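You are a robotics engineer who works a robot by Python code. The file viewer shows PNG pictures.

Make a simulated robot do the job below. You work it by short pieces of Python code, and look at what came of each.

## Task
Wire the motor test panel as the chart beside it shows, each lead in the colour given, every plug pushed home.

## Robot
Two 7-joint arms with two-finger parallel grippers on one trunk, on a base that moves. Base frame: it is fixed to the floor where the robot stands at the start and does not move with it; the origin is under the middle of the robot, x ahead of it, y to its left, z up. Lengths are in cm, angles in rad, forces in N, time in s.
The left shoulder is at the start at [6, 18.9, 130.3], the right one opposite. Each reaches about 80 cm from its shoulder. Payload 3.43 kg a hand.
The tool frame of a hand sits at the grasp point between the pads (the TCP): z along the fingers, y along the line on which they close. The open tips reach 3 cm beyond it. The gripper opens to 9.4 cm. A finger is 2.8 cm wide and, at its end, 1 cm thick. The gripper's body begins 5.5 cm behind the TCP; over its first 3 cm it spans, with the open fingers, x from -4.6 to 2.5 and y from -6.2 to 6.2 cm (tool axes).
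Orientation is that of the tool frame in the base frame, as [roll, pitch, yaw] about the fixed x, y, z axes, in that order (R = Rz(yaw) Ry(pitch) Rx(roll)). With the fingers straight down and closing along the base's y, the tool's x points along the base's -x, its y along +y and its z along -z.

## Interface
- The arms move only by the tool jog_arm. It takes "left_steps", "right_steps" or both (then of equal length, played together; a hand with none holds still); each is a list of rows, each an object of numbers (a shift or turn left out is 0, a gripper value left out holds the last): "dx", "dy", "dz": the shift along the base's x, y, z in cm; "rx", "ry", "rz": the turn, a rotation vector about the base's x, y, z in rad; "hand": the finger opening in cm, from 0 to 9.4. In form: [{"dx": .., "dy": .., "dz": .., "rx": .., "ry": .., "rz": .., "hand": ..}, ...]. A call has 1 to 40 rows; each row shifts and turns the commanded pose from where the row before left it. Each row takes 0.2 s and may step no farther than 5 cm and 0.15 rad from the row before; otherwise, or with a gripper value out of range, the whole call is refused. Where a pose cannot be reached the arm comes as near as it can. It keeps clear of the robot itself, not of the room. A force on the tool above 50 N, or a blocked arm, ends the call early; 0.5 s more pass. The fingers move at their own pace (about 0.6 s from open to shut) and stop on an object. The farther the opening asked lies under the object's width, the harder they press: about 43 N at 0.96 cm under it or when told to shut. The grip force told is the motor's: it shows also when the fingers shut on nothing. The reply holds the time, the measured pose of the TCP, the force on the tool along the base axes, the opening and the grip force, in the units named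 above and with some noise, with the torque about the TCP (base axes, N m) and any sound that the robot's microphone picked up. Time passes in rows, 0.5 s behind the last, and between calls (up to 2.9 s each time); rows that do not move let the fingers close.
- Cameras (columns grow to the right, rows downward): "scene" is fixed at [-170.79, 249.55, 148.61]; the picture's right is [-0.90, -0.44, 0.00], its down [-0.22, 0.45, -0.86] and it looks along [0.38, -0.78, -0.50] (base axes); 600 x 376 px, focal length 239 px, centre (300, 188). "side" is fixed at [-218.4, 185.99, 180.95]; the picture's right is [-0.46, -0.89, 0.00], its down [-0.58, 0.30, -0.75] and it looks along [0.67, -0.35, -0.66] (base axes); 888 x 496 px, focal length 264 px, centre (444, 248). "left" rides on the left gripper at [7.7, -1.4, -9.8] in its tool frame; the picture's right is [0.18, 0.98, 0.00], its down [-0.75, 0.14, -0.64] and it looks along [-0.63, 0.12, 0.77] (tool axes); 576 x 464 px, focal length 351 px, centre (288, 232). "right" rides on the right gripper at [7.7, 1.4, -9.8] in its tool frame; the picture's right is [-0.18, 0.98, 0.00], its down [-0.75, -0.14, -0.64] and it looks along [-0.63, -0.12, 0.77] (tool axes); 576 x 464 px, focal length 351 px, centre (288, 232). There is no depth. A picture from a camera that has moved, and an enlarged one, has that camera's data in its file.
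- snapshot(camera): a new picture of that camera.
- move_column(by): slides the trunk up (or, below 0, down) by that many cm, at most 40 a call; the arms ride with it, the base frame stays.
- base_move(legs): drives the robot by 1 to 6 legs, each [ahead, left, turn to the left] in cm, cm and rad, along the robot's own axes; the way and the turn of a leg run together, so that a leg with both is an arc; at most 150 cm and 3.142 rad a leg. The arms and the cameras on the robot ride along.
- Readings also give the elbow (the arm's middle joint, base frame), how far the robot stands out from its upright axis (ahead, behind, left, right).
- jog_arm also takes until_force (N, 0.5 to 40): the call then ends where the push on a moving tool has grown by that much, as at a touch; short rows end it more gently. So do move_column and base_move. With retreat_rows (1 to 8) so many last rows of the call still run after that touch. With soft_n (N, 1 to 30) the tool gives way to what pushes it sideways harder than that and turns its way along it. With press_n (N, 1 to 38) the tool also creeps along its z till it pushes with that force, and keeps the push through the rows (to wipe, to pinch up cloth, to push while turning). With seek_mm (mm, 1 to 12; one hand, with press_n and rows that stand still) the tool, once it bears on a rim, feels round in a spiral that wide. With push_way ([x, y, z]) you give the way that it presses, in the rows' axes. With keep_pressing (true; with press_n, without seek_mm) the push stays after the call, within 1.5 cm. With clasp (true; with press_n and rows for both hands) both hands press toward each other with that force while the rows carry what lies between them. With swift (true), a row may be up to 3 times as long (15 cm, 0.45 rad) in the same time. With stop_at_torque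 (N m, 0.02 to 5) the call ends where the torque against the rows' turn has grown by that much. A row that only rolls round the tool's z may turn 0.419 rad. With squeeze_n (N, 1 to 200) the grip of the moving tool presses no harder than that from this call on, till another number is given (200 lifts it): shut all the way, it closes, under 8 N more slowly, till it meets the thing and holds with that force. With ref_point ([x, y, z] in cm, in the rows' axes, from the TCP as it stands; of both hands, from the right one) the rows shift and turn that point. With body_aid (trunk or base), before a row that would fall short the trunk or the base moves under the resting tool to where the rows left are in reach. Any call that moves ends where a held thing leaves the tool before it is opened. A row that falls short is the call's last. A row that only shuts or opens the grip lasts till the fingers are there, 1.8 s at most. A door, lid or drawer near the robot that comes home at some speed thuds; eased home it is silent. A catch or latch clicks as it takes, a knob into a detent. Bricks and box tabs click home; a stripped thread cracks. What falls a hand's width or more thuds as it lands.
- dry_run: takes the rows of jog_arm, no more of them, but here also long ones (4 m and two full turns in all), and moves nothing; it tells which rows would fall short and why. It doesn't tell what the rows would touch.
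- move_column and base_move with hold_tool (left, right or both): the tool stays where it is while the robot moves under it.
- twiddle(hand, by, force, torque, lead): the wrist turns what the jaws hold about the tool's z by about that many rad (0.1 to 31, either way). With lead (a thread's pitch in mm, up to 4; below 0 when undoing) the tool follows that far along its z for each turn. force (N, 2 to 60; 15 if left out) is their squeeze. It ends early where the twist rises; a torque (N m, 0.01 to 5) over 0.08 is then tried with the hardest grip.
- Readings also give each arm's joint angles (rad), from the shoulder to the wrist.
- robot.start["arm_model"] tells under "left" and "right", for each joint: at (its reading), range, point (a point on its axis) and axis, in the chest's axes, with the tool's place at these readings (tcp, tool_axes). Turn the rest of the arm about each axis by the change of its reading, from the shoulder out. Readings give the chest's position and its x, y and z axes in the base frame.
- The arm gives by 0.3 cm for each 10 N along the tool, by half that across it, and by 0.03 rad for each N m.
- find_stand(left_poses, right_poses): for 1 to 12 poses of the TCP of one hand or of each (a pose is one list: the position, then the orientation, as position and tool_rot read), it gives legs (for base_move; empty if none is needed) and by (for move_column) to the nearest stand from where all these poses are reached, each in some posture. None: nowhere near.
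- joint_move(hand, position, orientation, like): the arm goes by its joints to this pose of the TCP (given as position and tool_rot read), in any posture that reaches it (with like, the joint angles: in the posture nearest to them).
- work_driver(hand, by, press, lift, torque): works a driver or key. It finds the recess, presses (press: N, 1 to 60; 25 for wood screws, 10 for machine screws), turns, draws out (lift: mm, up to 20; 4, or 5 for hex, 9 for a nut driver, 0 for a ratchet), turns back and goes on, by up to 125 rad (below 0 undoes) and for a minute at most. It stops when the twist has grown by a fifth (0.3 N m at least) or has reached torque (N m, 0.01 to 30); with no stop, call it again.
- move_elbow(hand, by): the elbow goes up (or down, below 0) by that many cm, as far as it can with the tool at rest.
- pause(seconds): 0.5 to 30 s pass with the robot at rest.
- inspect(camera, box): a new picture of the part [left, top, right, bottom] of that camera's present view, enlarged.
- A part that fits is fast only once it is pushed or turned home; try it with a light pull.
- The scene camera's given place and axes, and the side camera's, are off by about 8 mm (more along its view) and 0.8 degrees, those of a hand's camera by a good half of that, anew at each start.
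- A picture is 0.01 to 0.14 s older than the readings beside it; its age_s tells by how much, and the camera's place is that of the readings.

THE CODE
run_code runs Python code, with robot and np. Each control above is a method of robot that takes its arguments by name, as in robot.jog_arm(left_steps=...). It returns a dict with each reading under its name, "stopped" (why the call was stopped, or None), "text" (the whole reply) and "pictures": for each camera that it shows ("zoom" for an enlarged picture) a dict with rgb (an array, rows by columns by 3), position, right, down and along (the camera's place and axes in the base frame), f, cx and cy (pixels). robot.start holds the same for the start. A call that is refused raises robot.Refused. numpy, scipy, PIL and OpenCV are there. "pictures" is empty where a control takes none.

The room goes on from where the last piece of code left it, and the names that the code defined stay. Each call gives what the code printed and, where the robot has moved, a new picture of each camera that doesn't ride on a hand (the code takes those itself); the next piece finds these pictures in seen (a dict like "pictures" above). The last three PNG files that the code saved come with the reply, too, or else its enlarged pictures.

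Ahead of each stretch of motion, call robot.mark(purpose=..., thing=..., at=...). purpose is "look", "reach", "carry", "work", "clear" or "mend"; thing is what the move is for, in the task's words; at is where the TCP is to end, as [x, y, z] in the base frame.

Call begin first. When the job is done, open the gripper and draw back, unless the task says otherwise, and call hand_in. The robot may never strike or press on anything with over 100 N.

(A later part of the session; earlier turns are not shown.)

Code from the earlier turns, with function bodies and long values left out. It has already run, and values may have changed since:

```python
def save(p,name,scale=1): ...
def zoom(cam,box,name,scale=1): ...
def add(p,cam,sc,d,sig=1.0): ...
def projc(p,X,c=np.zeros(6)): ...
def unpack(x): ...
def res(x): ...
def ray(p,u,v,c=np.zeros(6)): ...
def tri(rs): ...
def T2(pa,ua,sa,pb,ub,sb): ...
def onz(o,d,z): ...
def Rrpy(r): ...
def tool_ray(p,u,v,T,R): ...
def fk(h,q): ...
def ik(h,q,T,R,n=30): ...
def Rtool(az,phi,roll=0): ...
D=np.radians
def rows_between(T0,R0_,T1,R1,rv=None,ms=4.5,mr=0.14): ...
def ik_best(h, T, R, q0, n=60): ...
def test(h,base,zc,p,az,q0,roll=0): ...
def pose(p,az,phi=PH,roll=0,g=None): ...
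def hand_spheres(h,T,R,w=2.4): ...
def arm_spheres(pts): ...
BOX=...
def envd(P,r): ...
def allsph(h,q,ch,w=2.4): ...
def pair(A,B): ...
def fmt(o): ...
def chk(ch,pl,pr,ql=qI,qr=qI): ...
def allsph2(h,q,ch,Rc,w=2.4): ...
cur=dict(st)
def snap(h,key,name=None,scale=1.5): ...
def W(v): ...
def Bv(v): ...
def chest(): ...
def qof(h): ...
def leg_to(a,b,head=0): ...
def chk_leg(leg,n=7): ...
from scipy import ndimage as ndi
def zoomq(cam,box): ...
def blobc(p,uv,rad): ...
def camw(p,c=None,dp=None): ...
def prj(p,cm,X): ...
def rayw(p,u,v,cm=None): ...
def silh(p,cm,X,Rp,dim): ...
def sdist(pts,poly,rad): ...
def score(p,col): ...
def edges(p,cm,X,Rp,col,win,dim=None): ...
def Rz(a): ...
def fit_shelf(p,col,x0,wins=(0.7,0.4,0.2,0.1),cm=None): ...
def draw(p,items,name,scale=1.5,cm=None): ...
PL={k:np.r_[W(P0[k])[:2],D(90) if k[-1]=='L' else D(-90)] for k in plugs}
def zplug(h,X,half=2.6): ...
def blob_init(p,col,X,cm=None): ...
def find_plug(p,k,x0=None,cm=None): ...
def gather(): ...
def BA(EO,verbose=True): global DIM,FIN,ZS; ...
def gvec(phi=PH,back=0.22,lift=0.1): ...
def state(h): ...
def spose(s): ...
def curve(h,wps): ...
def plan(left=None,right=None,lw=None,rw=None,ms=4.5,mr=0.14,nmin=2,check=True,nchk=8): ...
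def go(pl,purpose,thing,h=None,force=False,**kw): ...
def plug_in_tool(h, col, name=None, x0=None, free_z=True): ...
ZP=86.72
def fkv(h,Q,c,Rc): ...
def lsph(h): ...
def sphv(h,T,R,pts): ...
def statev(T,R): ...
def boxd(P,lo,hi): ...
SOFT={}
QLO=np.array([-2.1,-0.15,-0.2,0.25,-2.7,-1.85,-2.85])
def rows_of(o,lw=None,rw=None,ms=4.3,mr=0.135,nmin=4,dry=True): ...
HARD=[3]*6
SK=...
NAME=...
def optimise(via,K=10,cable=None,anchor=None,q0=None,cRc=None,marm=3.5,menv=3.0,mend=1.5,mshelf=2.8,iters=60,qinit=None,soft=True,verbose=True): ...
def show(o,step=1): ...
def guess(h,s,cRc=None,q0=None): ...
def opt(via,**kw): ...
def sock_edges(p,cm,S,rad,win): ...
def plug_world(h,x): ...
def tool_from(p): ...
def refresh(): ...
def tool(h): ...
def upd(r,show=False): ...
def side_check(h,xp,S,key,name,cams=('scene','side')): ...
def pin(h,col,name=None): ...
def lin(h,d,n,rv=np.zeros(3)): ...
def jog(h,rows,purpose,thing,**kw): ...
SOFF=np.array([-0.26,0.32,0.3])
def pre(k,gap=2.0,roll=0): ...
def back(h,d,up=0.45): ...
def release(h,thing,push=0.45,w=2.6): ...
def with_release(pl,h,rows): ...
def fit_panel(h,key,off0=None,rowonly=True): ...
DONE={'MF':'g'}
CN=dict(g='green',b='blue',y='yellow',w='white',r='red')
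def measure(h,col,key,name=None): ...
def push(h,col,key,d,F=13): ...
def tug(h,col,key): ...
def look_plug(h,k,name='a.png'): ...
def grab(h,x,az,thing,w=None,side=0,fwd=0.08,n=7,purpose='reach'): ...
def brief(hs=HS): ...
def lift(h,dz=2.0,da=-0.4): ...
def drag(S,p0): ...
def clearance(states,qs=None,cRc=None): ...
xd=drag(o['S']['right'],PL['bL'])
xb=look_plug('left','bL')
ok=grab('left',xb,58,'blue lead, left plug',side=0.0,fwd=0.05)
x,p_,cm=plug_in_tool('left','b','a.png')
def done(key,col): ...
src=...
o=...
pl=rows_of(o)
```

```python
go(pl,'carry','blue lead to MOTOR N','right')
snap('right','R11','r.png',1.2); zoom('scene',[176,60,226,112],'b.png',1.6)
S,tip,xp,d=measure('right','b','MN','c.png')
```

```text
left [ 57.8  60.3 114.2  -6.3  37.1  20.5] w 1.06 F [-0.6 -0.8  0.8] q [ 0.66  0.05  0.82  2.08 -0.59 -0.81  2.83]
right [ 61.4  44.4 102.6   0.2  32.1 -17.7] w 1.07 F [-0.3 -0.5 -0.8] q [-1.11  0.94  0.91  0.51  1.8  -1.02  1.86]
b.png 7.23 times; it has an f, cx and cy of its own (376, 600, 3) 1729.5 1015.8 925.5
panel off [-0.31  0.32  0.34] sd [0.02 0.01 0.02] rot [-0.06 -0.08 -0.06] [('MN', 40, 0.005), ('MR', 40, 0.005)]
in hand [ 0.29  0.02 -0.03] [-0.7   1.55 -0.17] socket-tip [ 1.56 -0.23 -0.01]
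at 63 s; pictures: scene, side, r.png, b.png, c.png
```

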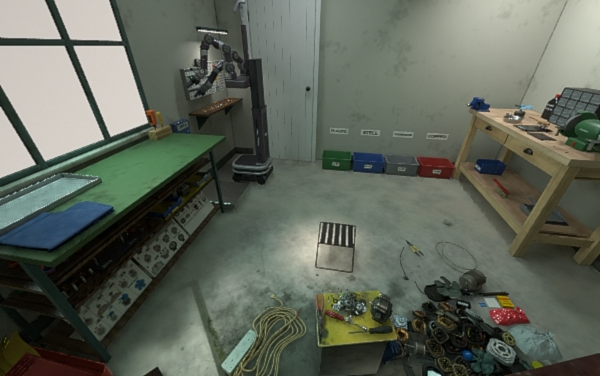

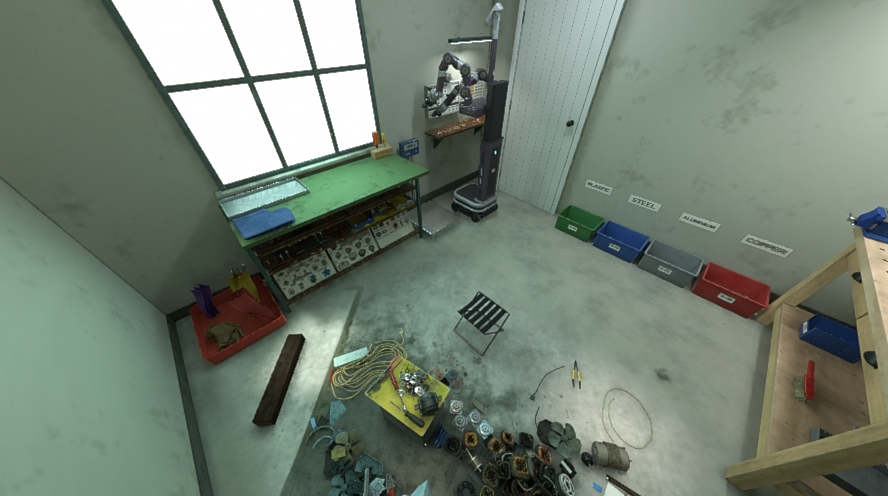

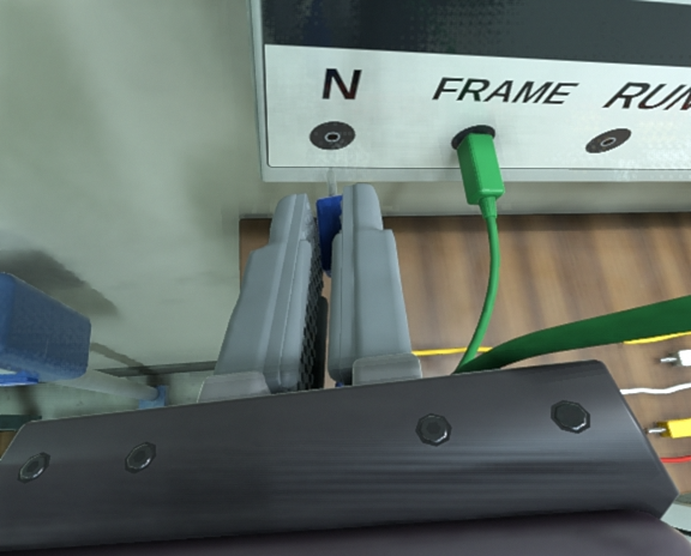

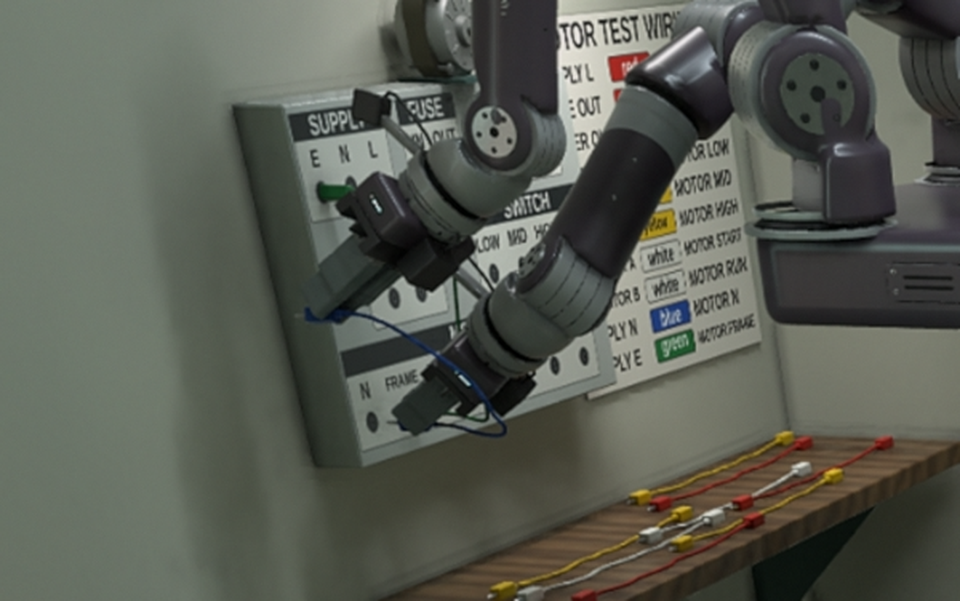

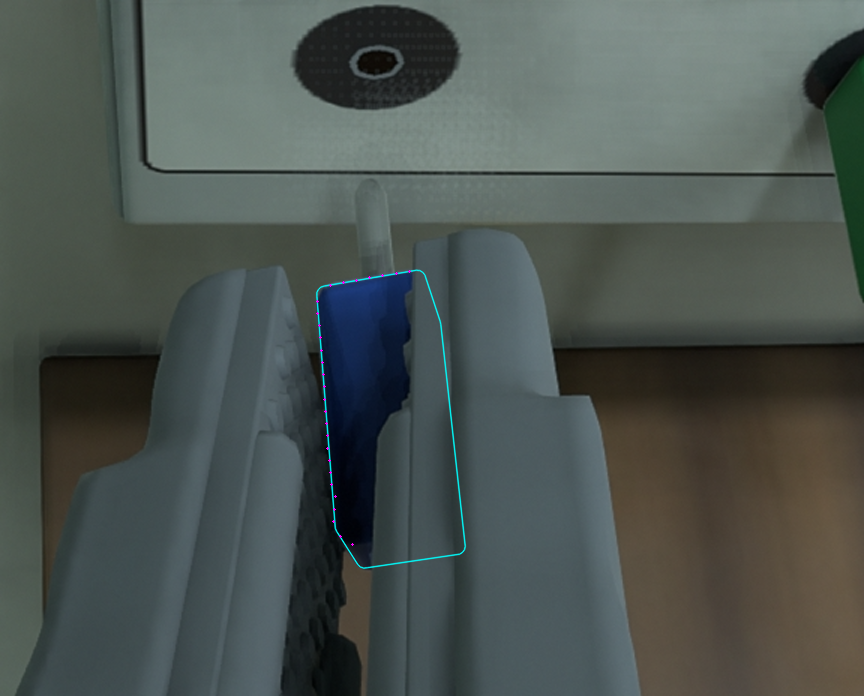

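```python
ok,tr=push('right','b','MN',d)
if ok and tr>1.25:
    Fp=tug('right','b','MN'); done('MN','b')
zoom('right',[235,110,335,191],'b.png',0.8)
```

```text
>> heard: snap
  >> stopped in row 18 (right hand): the force on the tool changed by as much as was asked; the commanded pose now lies on the row's line, as far along as the tool got
right [ 64.49  44.02 102.53  -0.05  32.61 -17.79] w 1.07 F [-4.5 -1.  -0.7] M [-0.    0.17 -0.09]
went in 1.49 snap True
right [ 64.57  44.18 102.63   0.01  31.97 -17.78] w 1.07 F [ 6.3 -1.  -2.5] M [ 0.02 -0.02  0.01]
pull 6.3
b.png 5.73 times; it has an f, cx and cy of its own (464, 576, 3) 2011.2 305.2 698.9
at 68 s; pictures: scene, side, b.png
```

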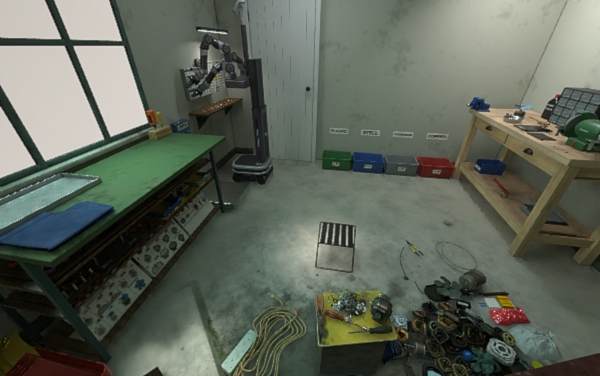

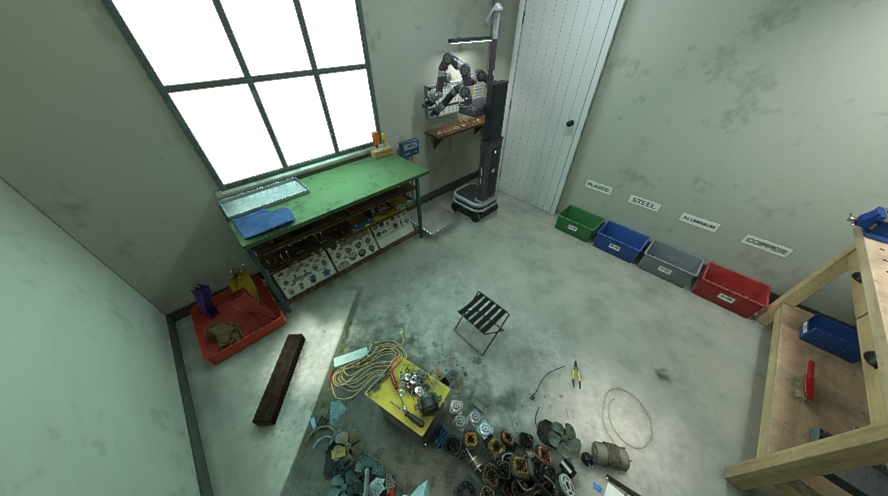

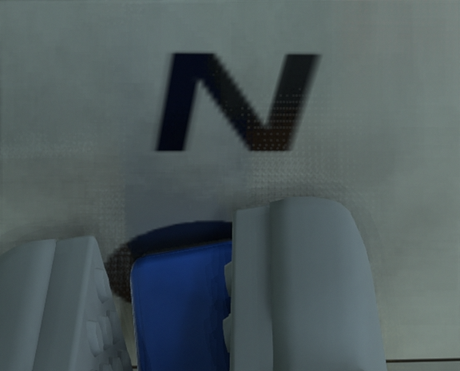

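```python
def tug(h,col,key):
    F=-W(cur[h+'_ft_force'])[0]; d=max(0.3,F/22.+0.27)
    r=jog(h,lin(h,[-d,0,0],2)+[{},{}],'work','light pull on the %s plug in %s'%(CN[col],NAME[key]))
    Fp=W(cur[h+'_ft_force'])[0]; print('pull',round(Fp,1)); return Fp
def retreat(h,far=True):
    v=[(1,back(h,2.2),[.5,.6,.5,.2,.2,.2]),(2,back(h,5.5),[.3,.4,.2,.1,.05,.05])]
    return v+([(3,back(h,10,0.25),[.2,.25,.06,.03,.01,.01])] if far else [])
sl=state('left')
o=opt({'left':[(3,sl,[.1,.1,.05,.02,.02,.02]),(13,pre('SN',4.0)+[0,0,1.5,0,0,0],[.1,.2,.2,.05,.05,0]),(14,pre('SN',1.5,20),[3,3,3,3,3,.02])],
       'right':retreat('right')+[(14,[55,13,98,-45,36,0],[.05,.04,.05,.02,.02,.01])]},K=14,cable=24,anchor=('left',SK['MN']+SOFF-[5.4,0,0]))
show(o); pl=rows_of(o)
```

```text
costs [np.float64(2.73), np.float64(2.54), np.float64(2.48)] {'l-panel': (1.6, 14), 'l-pSE': (2.5, 14), 'l-green': (-1.1, 14), 'r-panel': (0.9, 1), 'r-pMN': (0.7, 1), 'r-green': (-3.4, 1), 'r-chest': (2.5, 7), 'arms': (3.5, 4)} cable 23.9..19.9
   left end [ 61.6  39.7 121.9  -0.   32.    7.8] q [-0.22 -0.03  0.47  2.35  0.4  -0.69  2.82]
   right end [ 53.9  22.7  97.6 -21.6  36.7 -15.8] q [-1.02  0.57  1.21  1.11  1.77 -0.99  2.51]
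[[ 58  61 115  -7  39  22  62  45 104   1  31 -18  22   3]
 [ 58  61 116  -8  40  23  59  46 105   2  33 -18  23   3]
 [ 58  60 118  -8  41  24  56  46 103   5  38 -15  23   3]
 [ 58  59 119  -8  41  24  54  47 102   7  43 -12  23   3]
 [ 59  57 120  -7  41  23  53  47 100   6  47 -10  23   4]
 [ 59  55 122  -7  40  22  52  46  99   5  49 -10  23   4]
 [ 59  52 123  -6  38  21  52  43  98   2  49 -10  23   4]
 [ 60  50 124  -5  37  19  52  41  98  -1  48 -12  23   5]
 [ 60  48 125  -5  36  16  52  38  98  -5  47 -13  24   5]
 [ 60  45 126  -4  35  14  52  35  98  -8  45 -14  24   5]
 [ 60  43 126  -4  34  11  53  32  98 -11  43 -15  24   5]
 [ 60  41 125  -3  33   9  53  29  98 -15  41 -15  23   4]
 [ 61  40 123  -2  33   8  53  26  98 -18  39 -16  22   3]
 [ 62  40 122   0  32   8  54  23  98 -22  37 -16  20   3]]
n 12 every row is in reach
at 68 s; pictures: scene, side
```

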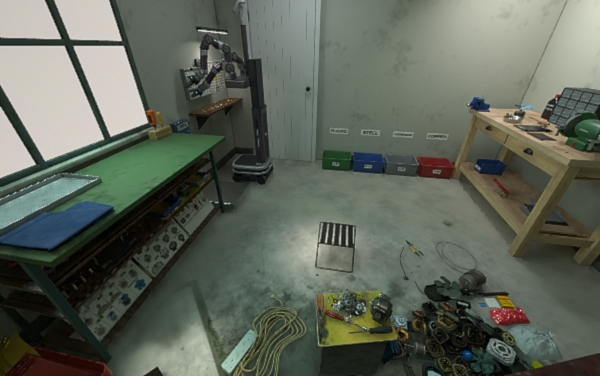

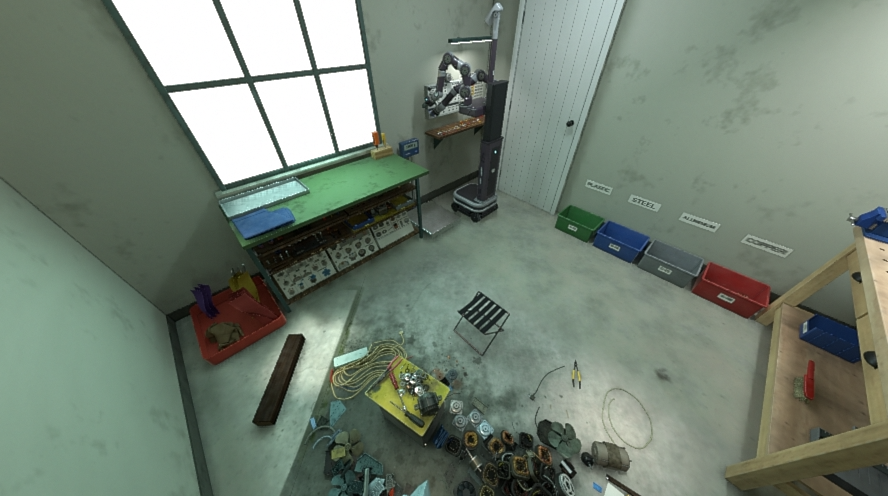

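```python
o=opt({'left':[(5,sl+[0,0,2,0,0,0],[.1,.1,.1,.02,.02,.02]),(15,pre('SN',4.0)+[0,0,1.5,0,0,0],[.1,.2,.2,.05,.05,0]),(16,pre('SN',1.5,20),[3,3,3,3,3,.05])],
       'right':retreat('right',False)+[(3,[55,45,106,0,45,-10],[.2,.2,.3,.01,.01,.01]),(5,[50.5,42,106,0,55,-10],[.3,.1,.3,.01,.01,.01]),(8,[50.5,33,104.5,0,55,-10],[.2,.1,.2,.01,.01,.01]),(16,[55,13,98,-45,36,0],[.05,.06,.05,.02,.02,.01])]},K=16,cable=24,anchor=('left',SK['MN']+SOFF-[5.4,0,0]))
show(o); pl=rows_of(o)
```

```text
costs [np.float64(2.7), np.float64(2.6), np.float64(4.6)] {'l-panel': (1.6, 16), 'l-pSE': (2.6, 16), 'l-green': (-1.2, 16), 'r-panel': (0.9, 1), 'r-pMN': (0.7, 1), 'r-green': (-3.4, 1), 'r-chest': (2.5, 4), 'arms': (3.4, 16)} cable 23.5..19.9
   left end [ 61.6  39.7 121.9  -0.   32.   18.2] q [-0.32 -0.02  0.51  2.31  0.66 -0.75  2.53]
   right end [ 53.9  16.5  99.2 -30.6  34.5  -9.8] q [-0.91  0.41  1.33  1.23  1.68 -0.99  2.72]
[[ 58  61 115  -6  38  22  62  45 104   1  31 -18  22   3]
 [ 58  61 115  -6  39  22  59  46 105   3  34 -17  22   4]
 [ 58  61 115  -5  39  23  55  46 106   5  40 -14  23   3]
 [ 58  61 116  -5  39  24  52  45 106   6  45 -10  23   3]
 [ 58  60 117  -3  39  24  50  43 106   4  49  -8  22   4]
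 [ 58  58 118  -2  38  25  50  40 106   1  51  -7  22   5]
 [ 59  56 119  -1  37  25  50  37 105  -3  50  -7  22   6]
 [ 59  54 121  -1  36  24  50  34 104  -6  49  -8  22   7]
 [ 59  52 122   0  35  24  51  31 104 -10  46  -8  22   7]
 [ 60  50 124   0  34  23  51  29 103 -13  44  -9  22   7]
 [ 60  47 125   0  32  21  52  27 102 -17  42  -9  23   7]
 [ 60  45 126   0  31  20  52  25 102 -20  40 -10  24   6]
 [ 60  43 126   0  31  19  53  23 101 -23  38 -10  23   5]
 [ 60  41 125  -1  31  18  53  21 100 -26  37 -10  23   4]
 [ 61  40 123  -1  32  18  53  19 100 -28  36 -10  21   3]
 [ 62  40 122   0  32  18  54  16  99 -31  35 -10  20   3]]
n 13 every row is in reach
at 68 s; pictures: scene, side
```

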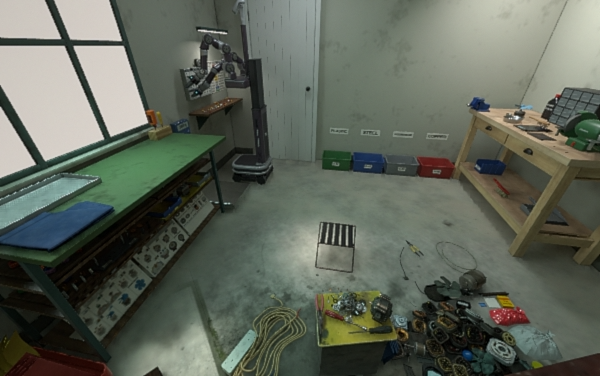

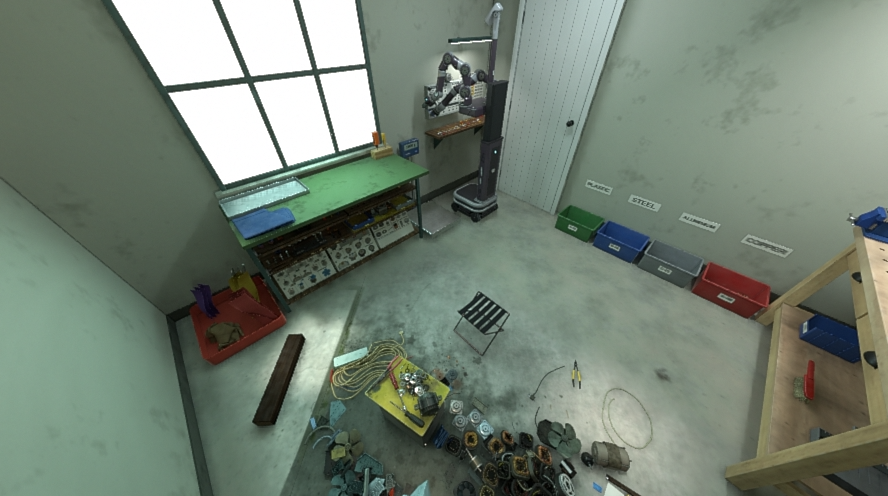

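```python
pl=with_release(rows_of(o,ms=3.5),'right',release('right','blue plug in MOTOR N',0.4))
go(pl,'carry','blue plug to SUPPLY N','left')
snap('left','L12','l.png',1.2); zoom('scene',[176,60,226,112],'b.png',1.6)
S,tip,xp,d=measure('left','b','SN')
```

```text
n 15 every row is in reach
left [ 61.4  39.5 121.9  -0.2  32.   18.2] w 1.06 F [ 0.4 -0.   0.5] q [-0.31 -0.14  0.7   2.19  0.68 -0.71  2.48]
right [ 53.8  16.4  99.2 -30.7  34.7  -9.7] w 2.56 F [-0.2  0.1 -0.4] q [-0.9   0.33  1.49  1.07  1.73 -0.99  2.63]
b.png 7.23 times; it has an f, cx and cy of its own (376, 600, 3) 1729.5 1015.8 925.5
panel off [-0.31  0.38  0.18] sd [0.01 0.   0.01] rot [0.01 0.07 0.08] [('SN', 40, 0.005), ('SL', 40, 0.004), ('FI', 25, 0.004)]
in hand [ 0.18 -0.01 -0.02] [-0.41  0.58 -0.15] socket-tip [ 1.64  0.22 -0.17]
at 73 s; pictures: scene, side, l.png, b.png
```

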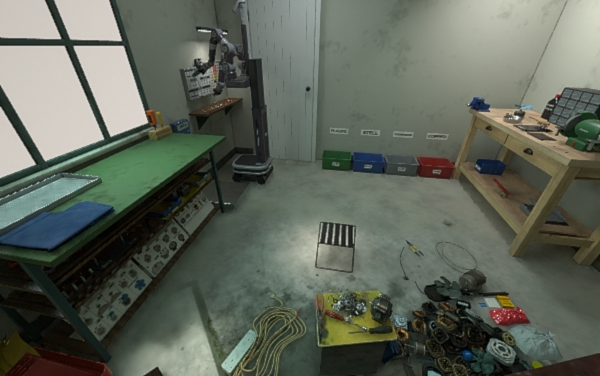

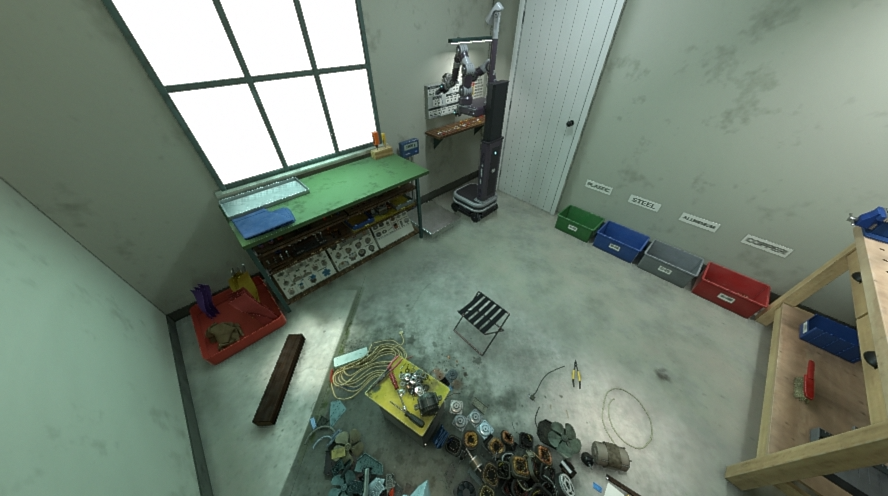

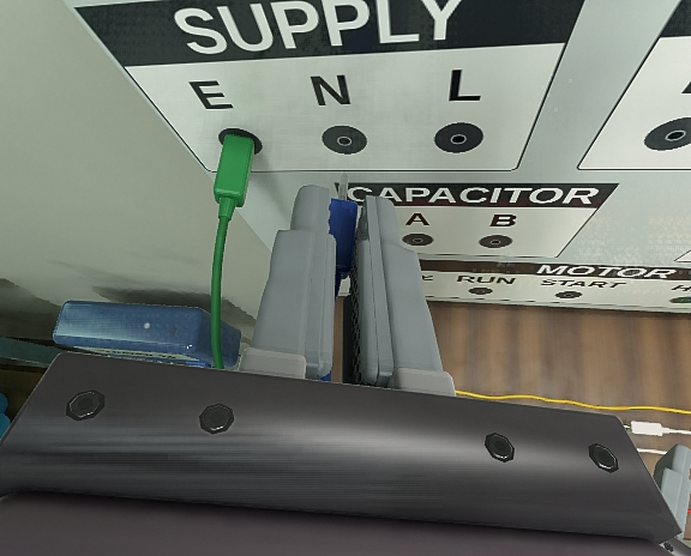

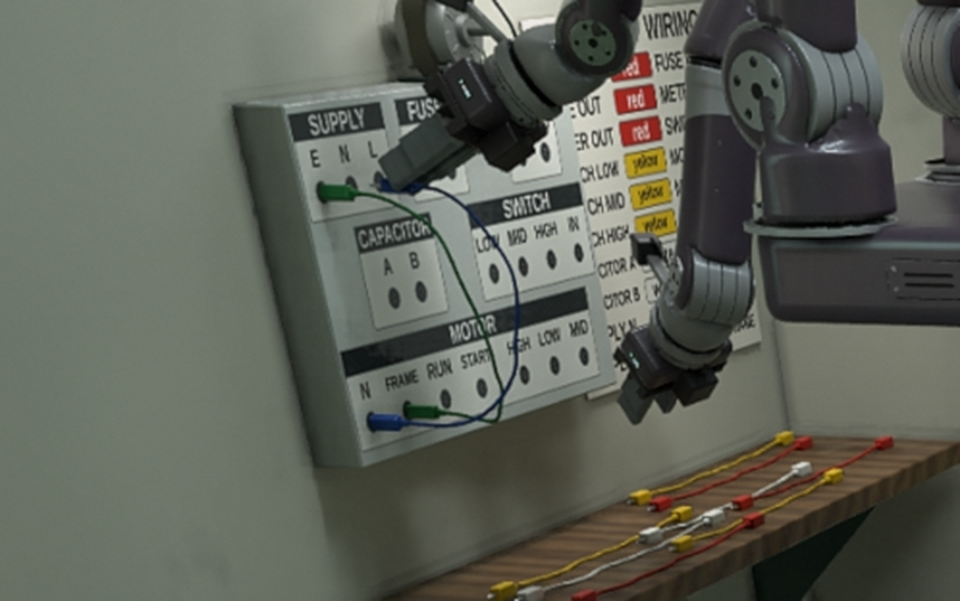

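```python
def insert(h,col,key,d):
    ok,tr=push(h,col,key,d)
    if not(ok and tr>1.2): print('NOT HOME'); return False
    Fp=tug(h,col,key); done(key,col); return True
ok=insert('left','b','SN',d)
SOFT['green']=([52,37.5,101],[66,45.5,122.5])
pz=zoomq('right',[300,40,576,262])
f=find_plug(pz,'wAR'); print(f[0],np.degrees(f[0][2])); xw=PL['wAR']
if ok:
    o=opt({'left':retreat('left',False)+[(10,[51,44,122,25,35,20],[.05,.03,.04,.02,.01,.01])],'right':[(10,[xw[0]-0.3,xw[1]+0.7,ZP+2.6,-87,32,0],HARD)]},K=10,mshelf=2.4)
    show(o); pl=rows_of(o)
zoom('left',[240,110,340,191],'b.png',0.8)
```

```text
>> heard: snap
  >> stopped in row 19 (left hand): the force on the tool changed by as much as was asked; the commanded pose now lies on the row's line, as far along as the tool got
left [ 64.52  39.78 121.76  -0.16  32.23  18.1 ] w 1.06 F [-4.7 -2.8 -0.1] M [-0.01  0.07 -0.04]
went in 1.45 snap True
left [ 64.4   39.65 121.76  -0.24  32.25  18.  ] w 1.06 F [ 1.4 -0.5 -0.2] M [-0.08 -0.01 -0.06]
pull 1.4
[54.97  4.03 -1.64] -93.72449883589219
costs [np.float64(0.58), np.float64(0.58), np.float64(0.58)] {'l-panel': (1.1, 1), 'l-pSN': (0.6, 1), 'l-green': (-0.3, 10), 'r-shelf': (2.6, 10), 'arms': (3.5, 3)} 
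   left end [ 52.5  41.8 123.   18.4  28.3  21.3] q [-0.66 -0.15  0.61  2.42  1.3  -1.03  2.45]
   right end [ 54.9   4.6  89.3 -87.   32.   -0. ] q [-0.52  1.1   1.08  0.58  2.21 -1.22  2.78]
[[ 62  39 124   0  30  18  54  15  98 -36  34  -9   5]
 [ 59  39 124   1  30  18  54  14  97 -42  34  -8   4]
 [ 58  39 124   3  30  19  54  13  96 -48  33  -7   3]
 [ 57  39 124   5  29  19  54  12  95 -53  33  -6   3]
 [ 56  39 124   8  29  20  54  10  94 -59  32  -5   4]
 [ 55  40 124  10  29  20  55   9  93 -64  32  -4   4]
 [ 55  40 124  13  28  20  55   8  92 -70  32  -3   5]
 [ 54  41 124  15  28  21  55   7  91 -76  32  -2   6]
 [ 53  41 123  17  28  21  55   6  90 -81  32  -1   6]
 [ 52  42 123  18  28  21  55   5  89 -87  32   0   7]]
n 10 every row is in reach
b.png 5.73 times; it has an f, cx and cy of its own (464, 576, 3) 2011.2 276.5 698.9
at 78 s; pictures: scene, side, b.png
```

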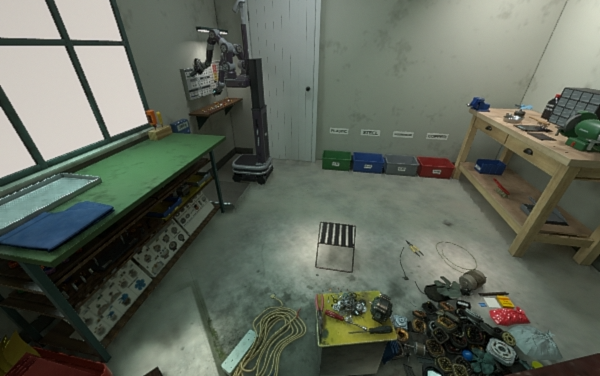

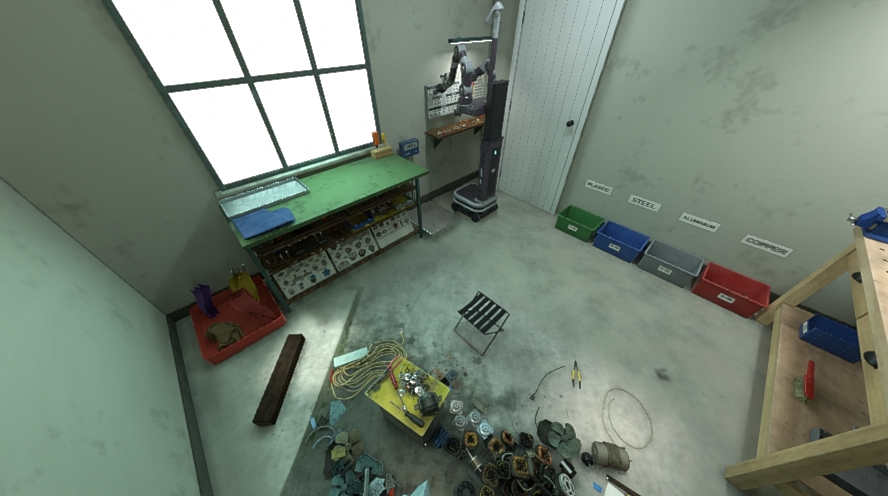

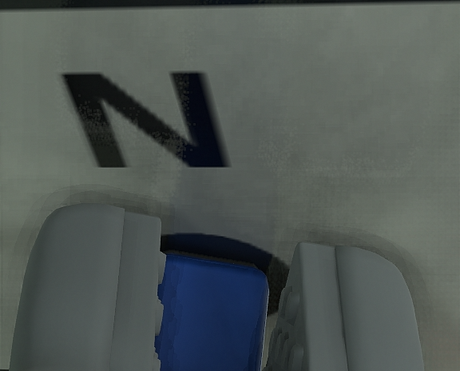

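```python
def reseat(h): return float(np.clip(W(cur[h+'_ft_force'])[0]/22+0.2,0.15,0.5))
pl=with_release(rows_of(o,rw=(0,2.5)),'left',release('left','blue plug in SUPPLY N',reseat('left')))
go(pl,'reach','first white lead, right plug','right')
xw=look_plug('right','wAR'); snap('right','R13','r.png',1.2); zoom('scene',[176,60,226,116],'b.png',1.6)
```

```text
n 10 every row is in reach
left [ 52.6  42.1 123.1  18.5  27.9  21.4] w 2.56 F [0.5 0.3 0.6] q [-0.65 -0.18  0.69  2.38  1.29 -1.03  2.45]
right [ 55.1   4.4  89.3 -87.   31.8  -0.1] w 2.56 F [ 0.7 -0.2 -0.3] q [-0.52  1.12  1.09  0.55  2.21 -1.22  2.77]
wAR [53.96  4.22] -93.4 19 0.008
b.png 6.71 times; it has an f, cx and cy of its own (376, 600, 3) 1606.0 964.7 859.4
at 82 s; pictures: scene, side, a.png, r.png, b.png
```

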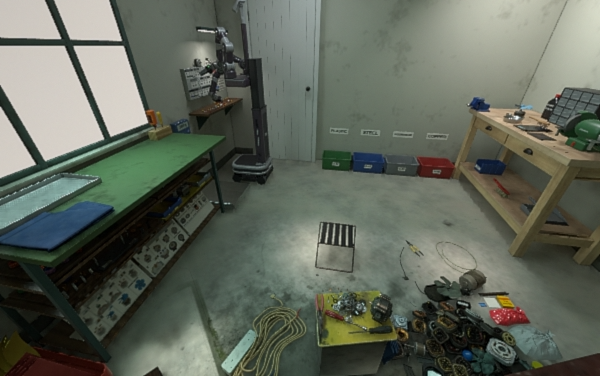

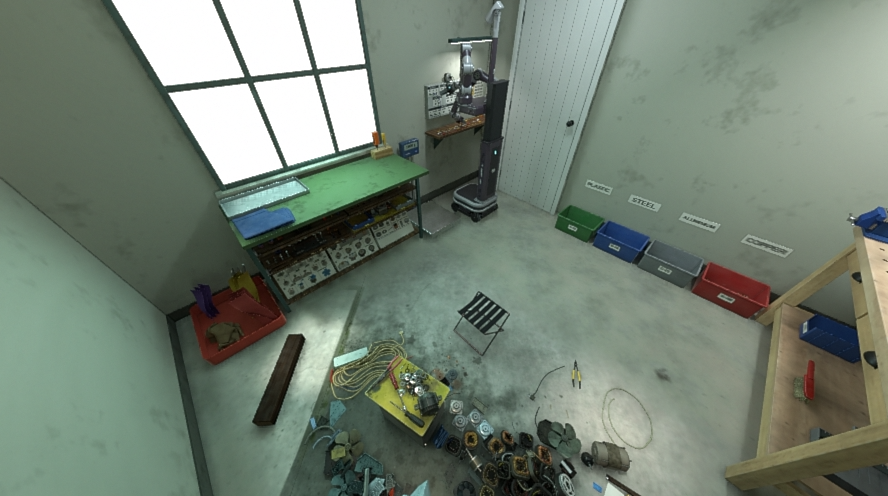

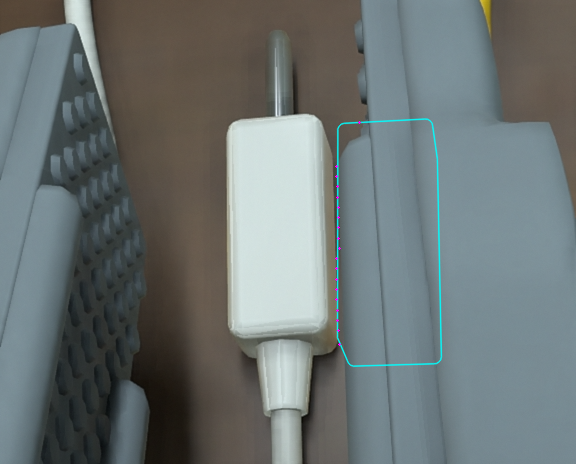

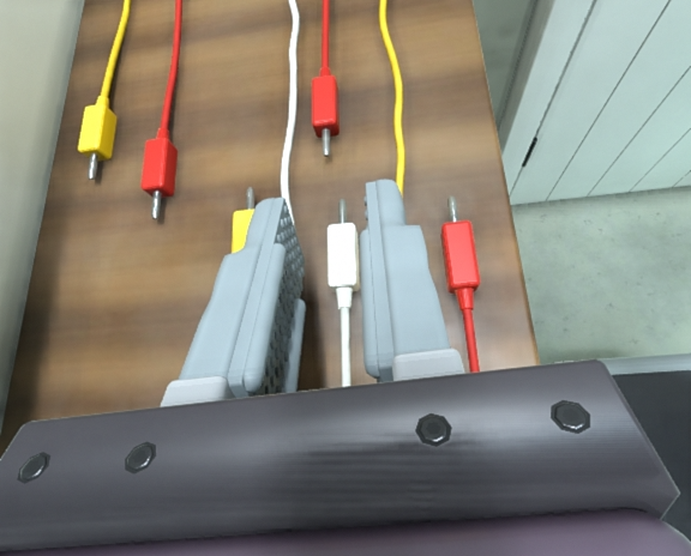

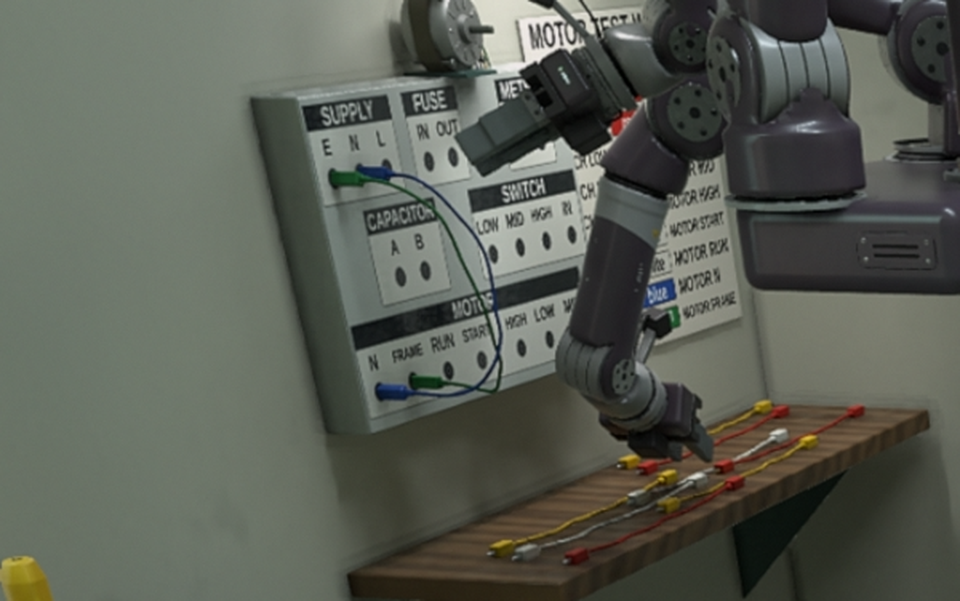

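```python
_score=score
def score(p,col):
    if col!='w': return _score(p,col)
    if 'sw2' not in p:
        a=ndi.gaussian_filter(p['rgb'].astype(float),(0.7,0.7,0)); m=a.min(2); top=p.get('wtop') or np.percentile(m,97.5)
        p['sw2']=np.clip(np.minimum((m-0.5*top)/(0.2*top),(1.2-a[...,2]/(a[...,0]+2))/0.12),0,1)
    return p['sw2']
PL['wAR']=np.array([55.18,3.93,D(-93.7)])
xw=look_plug('right','wAR')
```

```text
wAR [55.27  4.01] -91.3 44 0.015
at 82 s; pictures: a.png
```

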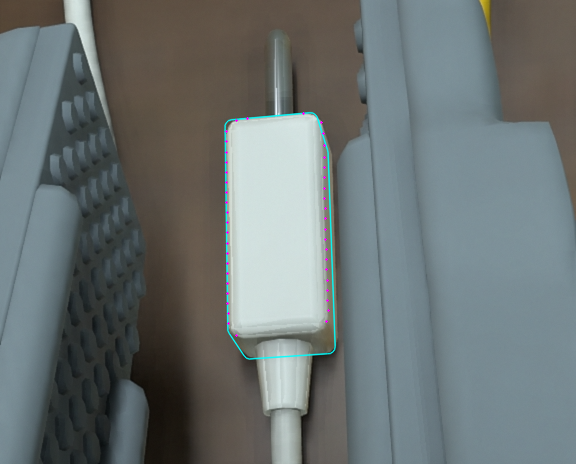

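```python
ok=grab('right',xw,-90,'first white lead, right plug',w=2.25,side=-0.15,fwd=0.08); print(ok)
x,p_,cm=plug_in_tool('right','w','a.png'); print('fw,left,up',x[:3],'deg',np.degrees(x[3:])); INH={'right':x}
xl=PL['wAL']
if ok:
    o=opt({'right':[lift('right'),(12,[53.5,7,91.5,-82,78,-5],[.1,.1,.2,.04,.04,.03])],'left':[(12,[xl[0]-0.5,xl[1]-1.2,ZP+2.6,84,32,0],HARD)]},K=12,mshelf=2.4,cable=28.2,anchor=('right',[xl[0],xl[1]-4,ZP]))
    show(o); pl=rows_of(o)
```

```text
every row is in reach
  >> stopped in row 7 (right hand): the force on the tool changed by as much as was asked; the commanded pose now lies on the row's line, as far along as the tool got
left [ 52.6  42.1 123.1  18.5  27.9  21.5] w 2.56 F [-0.1  0.4  0.2] q [-0.65 -0.18  0.68  2.38  1.29 -1.03  2.45]
right [ 55.    4.1  86.6 -90.2  32.1  -0. ] w 2.24 F [ 0.3  0.4 -0.7] q [-0.5   1.28  0.98  0.47  2.25 -1.24  2.76]
touch z 86.63 -> [ 54.94   4.1   86.66 -90.16  32.09  -0.06] w 1.07 grip 42.8
True
fw,left,up [0.06 0.04 0.05] deg [ 0.43 -1.04  0.26]
costs [np.float64(1.2), np.float64(1.1), np.float64(1.11)] {'l-shelf': (2.6, 12), 'l-green': (0.2, 1), 'r-shelf': (1.8, 1), 'arms': (3.4, 12)} cable 28.2..28.2
   right end [ 54.9   6.2  91.2 -81.8  79.5 -10.5] q [-0.15  0.94  0.49  1.49  2.71 -0.45  1.98]
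   left end [55.4 39.  89.3 84.  32.  -0. ] q [-0.61  1.23  0.79  0.78  2.21 -1.2   2.82]
[[ 53  40 124  20  26  18  55   4  89 -91  35  -2  28   6]
 [ 53  37 123  22  25  15  55   4  90 -92  39  -3  28   4]
 [ 53  35 121  24  25  12  55   5  90 -92  45  -5  28   3]
 [ 53  34 118  28  27  10  55   5  91 -92  50  -7  28   4]
 [ 54  34 115  33  29   8  55   5  91 -91  55  -8  28   4]
 [ 54  34 111  39  31   7  55   5  91 -90  60  -9  28   3]
 [ 54  34 107  46  32   5  55   5  91 -89  65 -10  28   3]
 [ 54  34 104  53  33   4  55   6  91 -87  69 -10  28   4]
 [ 55  35 100  60  34   3  55   6  91 -86  72 -10  28   5]
 [ 55  36  96  68  34   3  55   6  91 -84  75 -10  28   4]
 [ 55  38  93  76  34   2  55   6  91 -83  77 -10  28   3]
 [ 55  39  89  84  32   0  55   6  91 -82  79 -11  28   3]]
n 13 every row is in reach
at 85 s; pictures: scene, side, a.png
```

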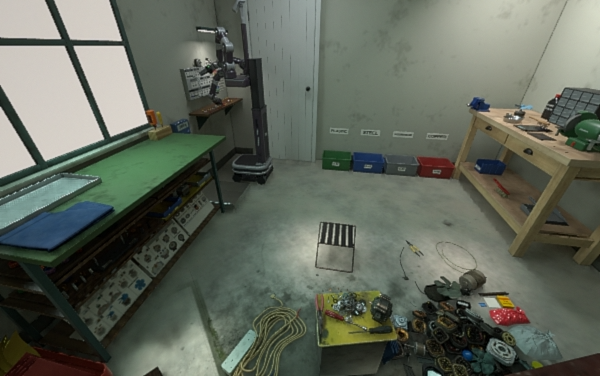

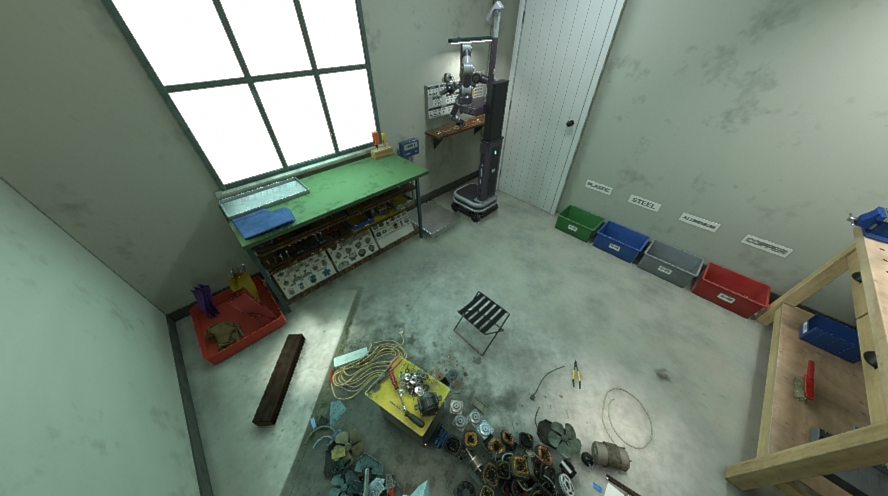

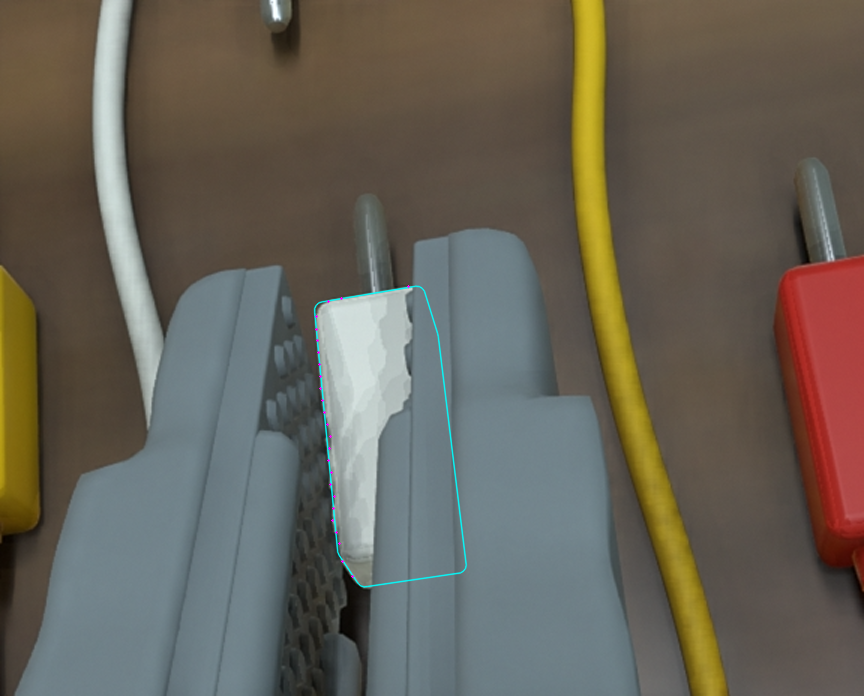

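```python
go(pl,'reach','first white lead, left plug','left')
xl=look_plug('left','wAL'); snap('left','L14','l.png',1.0)
```

```text
left [55.3 38.9 89.3 83.9 31.9 -0.1] w 2.56 F [-1.2  0.   1.3] q [-0.61  1.27  0.59  1.01  2.19 -1.16  2.89]
right [ 54.9   6.3  91.1 -82.   79.6 -10.2] w 1.07 F [-0.6 -0.7  0.3] q [-0.15  0.61  1.16  0.94  2.84 -0.63  1.83]
wAL [55.78 39.83] 88.8 44 0.009
at 89 s; pictures: scene, side, a.png, l.png
```

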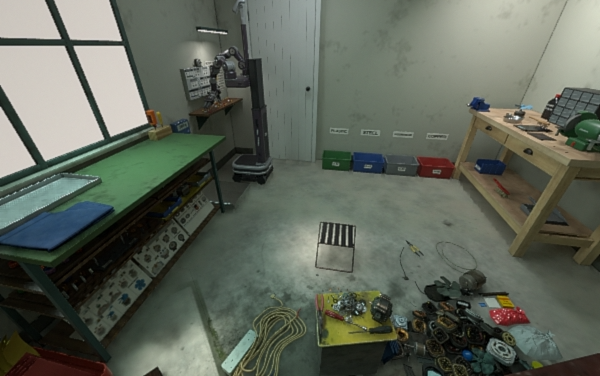

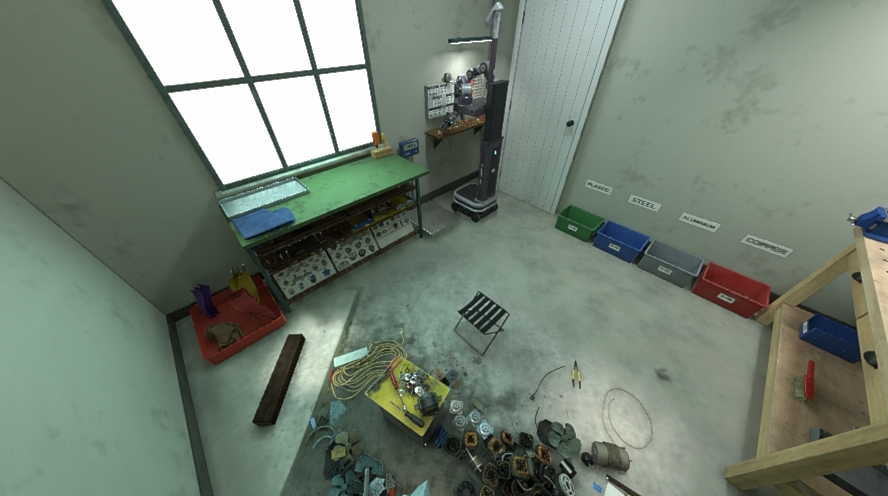

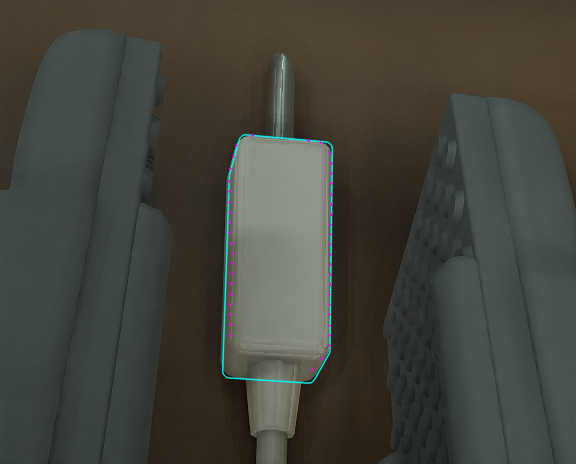

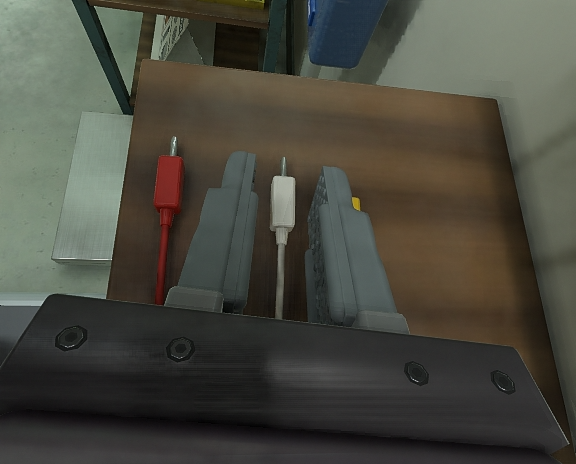

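```python
ok=grab('left',xl,86,'first white lead, left plug',side=0.0,fwd=0.05); print(ok)
x,p_,cm=plug_in_tool('left','w','a.png'); print('fw,left,up',x[:3],'deg',np.degrees(x[3:])); INH['left']=x
x,p_,cm=plug_in_tool('right','w'); print('right',x[:3],'deg',np.degrees(x[3:])); INH['right']=x
if ok:
    o=opt({'left':[lift('left',2,-0.5),(11,pre('MR',4,20),[.05,.2,.2,.05,.05,0.0]),(12,pre('MR',1.5,20),[3,3,3,3,3,.03])],'right':[(12,[58,13,107,0,35,-15],[.04,.03,.05,.03,.03,.01])]},K=12,cable=28.3)
    show(o); pl=rows_of(o)
```

```text
every row is in reach
  >> stopped in row 7 (left hand): the force on the tool changed by as much as was asked; the commanded pose now lies on the row's line, as far along as the tool got
left [55.6 39.9 86.5 86.  31.8  0.1] w 2.56 F [-0.2 -0.2  0.4] q [-0.57  1.4   0.54  0.91  2.2  -1.17  2.86]
right [ 55.    6.3  91.1 -82.   79.6 -10.2] w 1.07 F [-0.   0.3  0.3] q [-0.15  0.61  1.16  0.94  2.84 -0.63  1.83]
touch z 86.54 -> [55.74 39.87 86.56 86.   31.77  0.21] w 1.08 grip 43.1
True
fw,left,up [ 0.14 -0.03 -0.06] deg [-2.46  0.86  0.01]
right [0.06 0.01 0.06] deg [-1.26 -1.48 -1.94]
costs [np.float64(0.94), np.float64(0.73), np.float64(0.71)] {'l-panel': (1.6, 12), 'l-shelf': (1.9, 1), 'l-green': (1.4, 7), 'arms': (3.5, 2)} cable 27.8..21.2
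   left end [ 61.6  31.7 102.6   0.   32.   22.6] q [-0.62  0.48  1.06  1.6   0.85 -1.06  2.69]
   right end [ 58.9   9.4 105.  -20.1  56.3  -9.2] q [-0.41  0.02  1.24  1.48  1.65 -0.51  2.11]
[[ 55  40  89  83  31   3  56   6  92 -76  77  -9  28   4]
 [ 55  39  90  77  30   5  56   6  93 -71  75  -8  27   3]
 [ 56  39  92  70  28   7  57   6  94 -67  73  -7  27   4]
 [ 56  38  93  62  27   9  57   6  96 -62  71  -6  26   4]
 [ 57  37  95  54  27  12  58   6  97 -57  70  -6  25   4]
 [ 57  36  96  46  27  14  58   6  98 -52  68  -6  25   3]
 [ 58  35  98  37  27  16  58   7  99 -46  67  -5  24   3]
 [ 58  34  99  29  28  18  58   7 100 -41  65  -6  23   3]
 [ 59  33 100  21  29  19  59   8 101 -36  63  -6  23   3]
 [ 60  32 101  13  30  21  59   8 103 -31  61  -7  22   3]
 [ 61  32 102   6  31  22  59   9 104 -25  59  -8  21   4]
 [ 62  32 103   0  32  23  59   9 105 -20  56  -9  21   3]]
n 15 every row is in reach
at 92 s; pictures: scene, side, a.png
```

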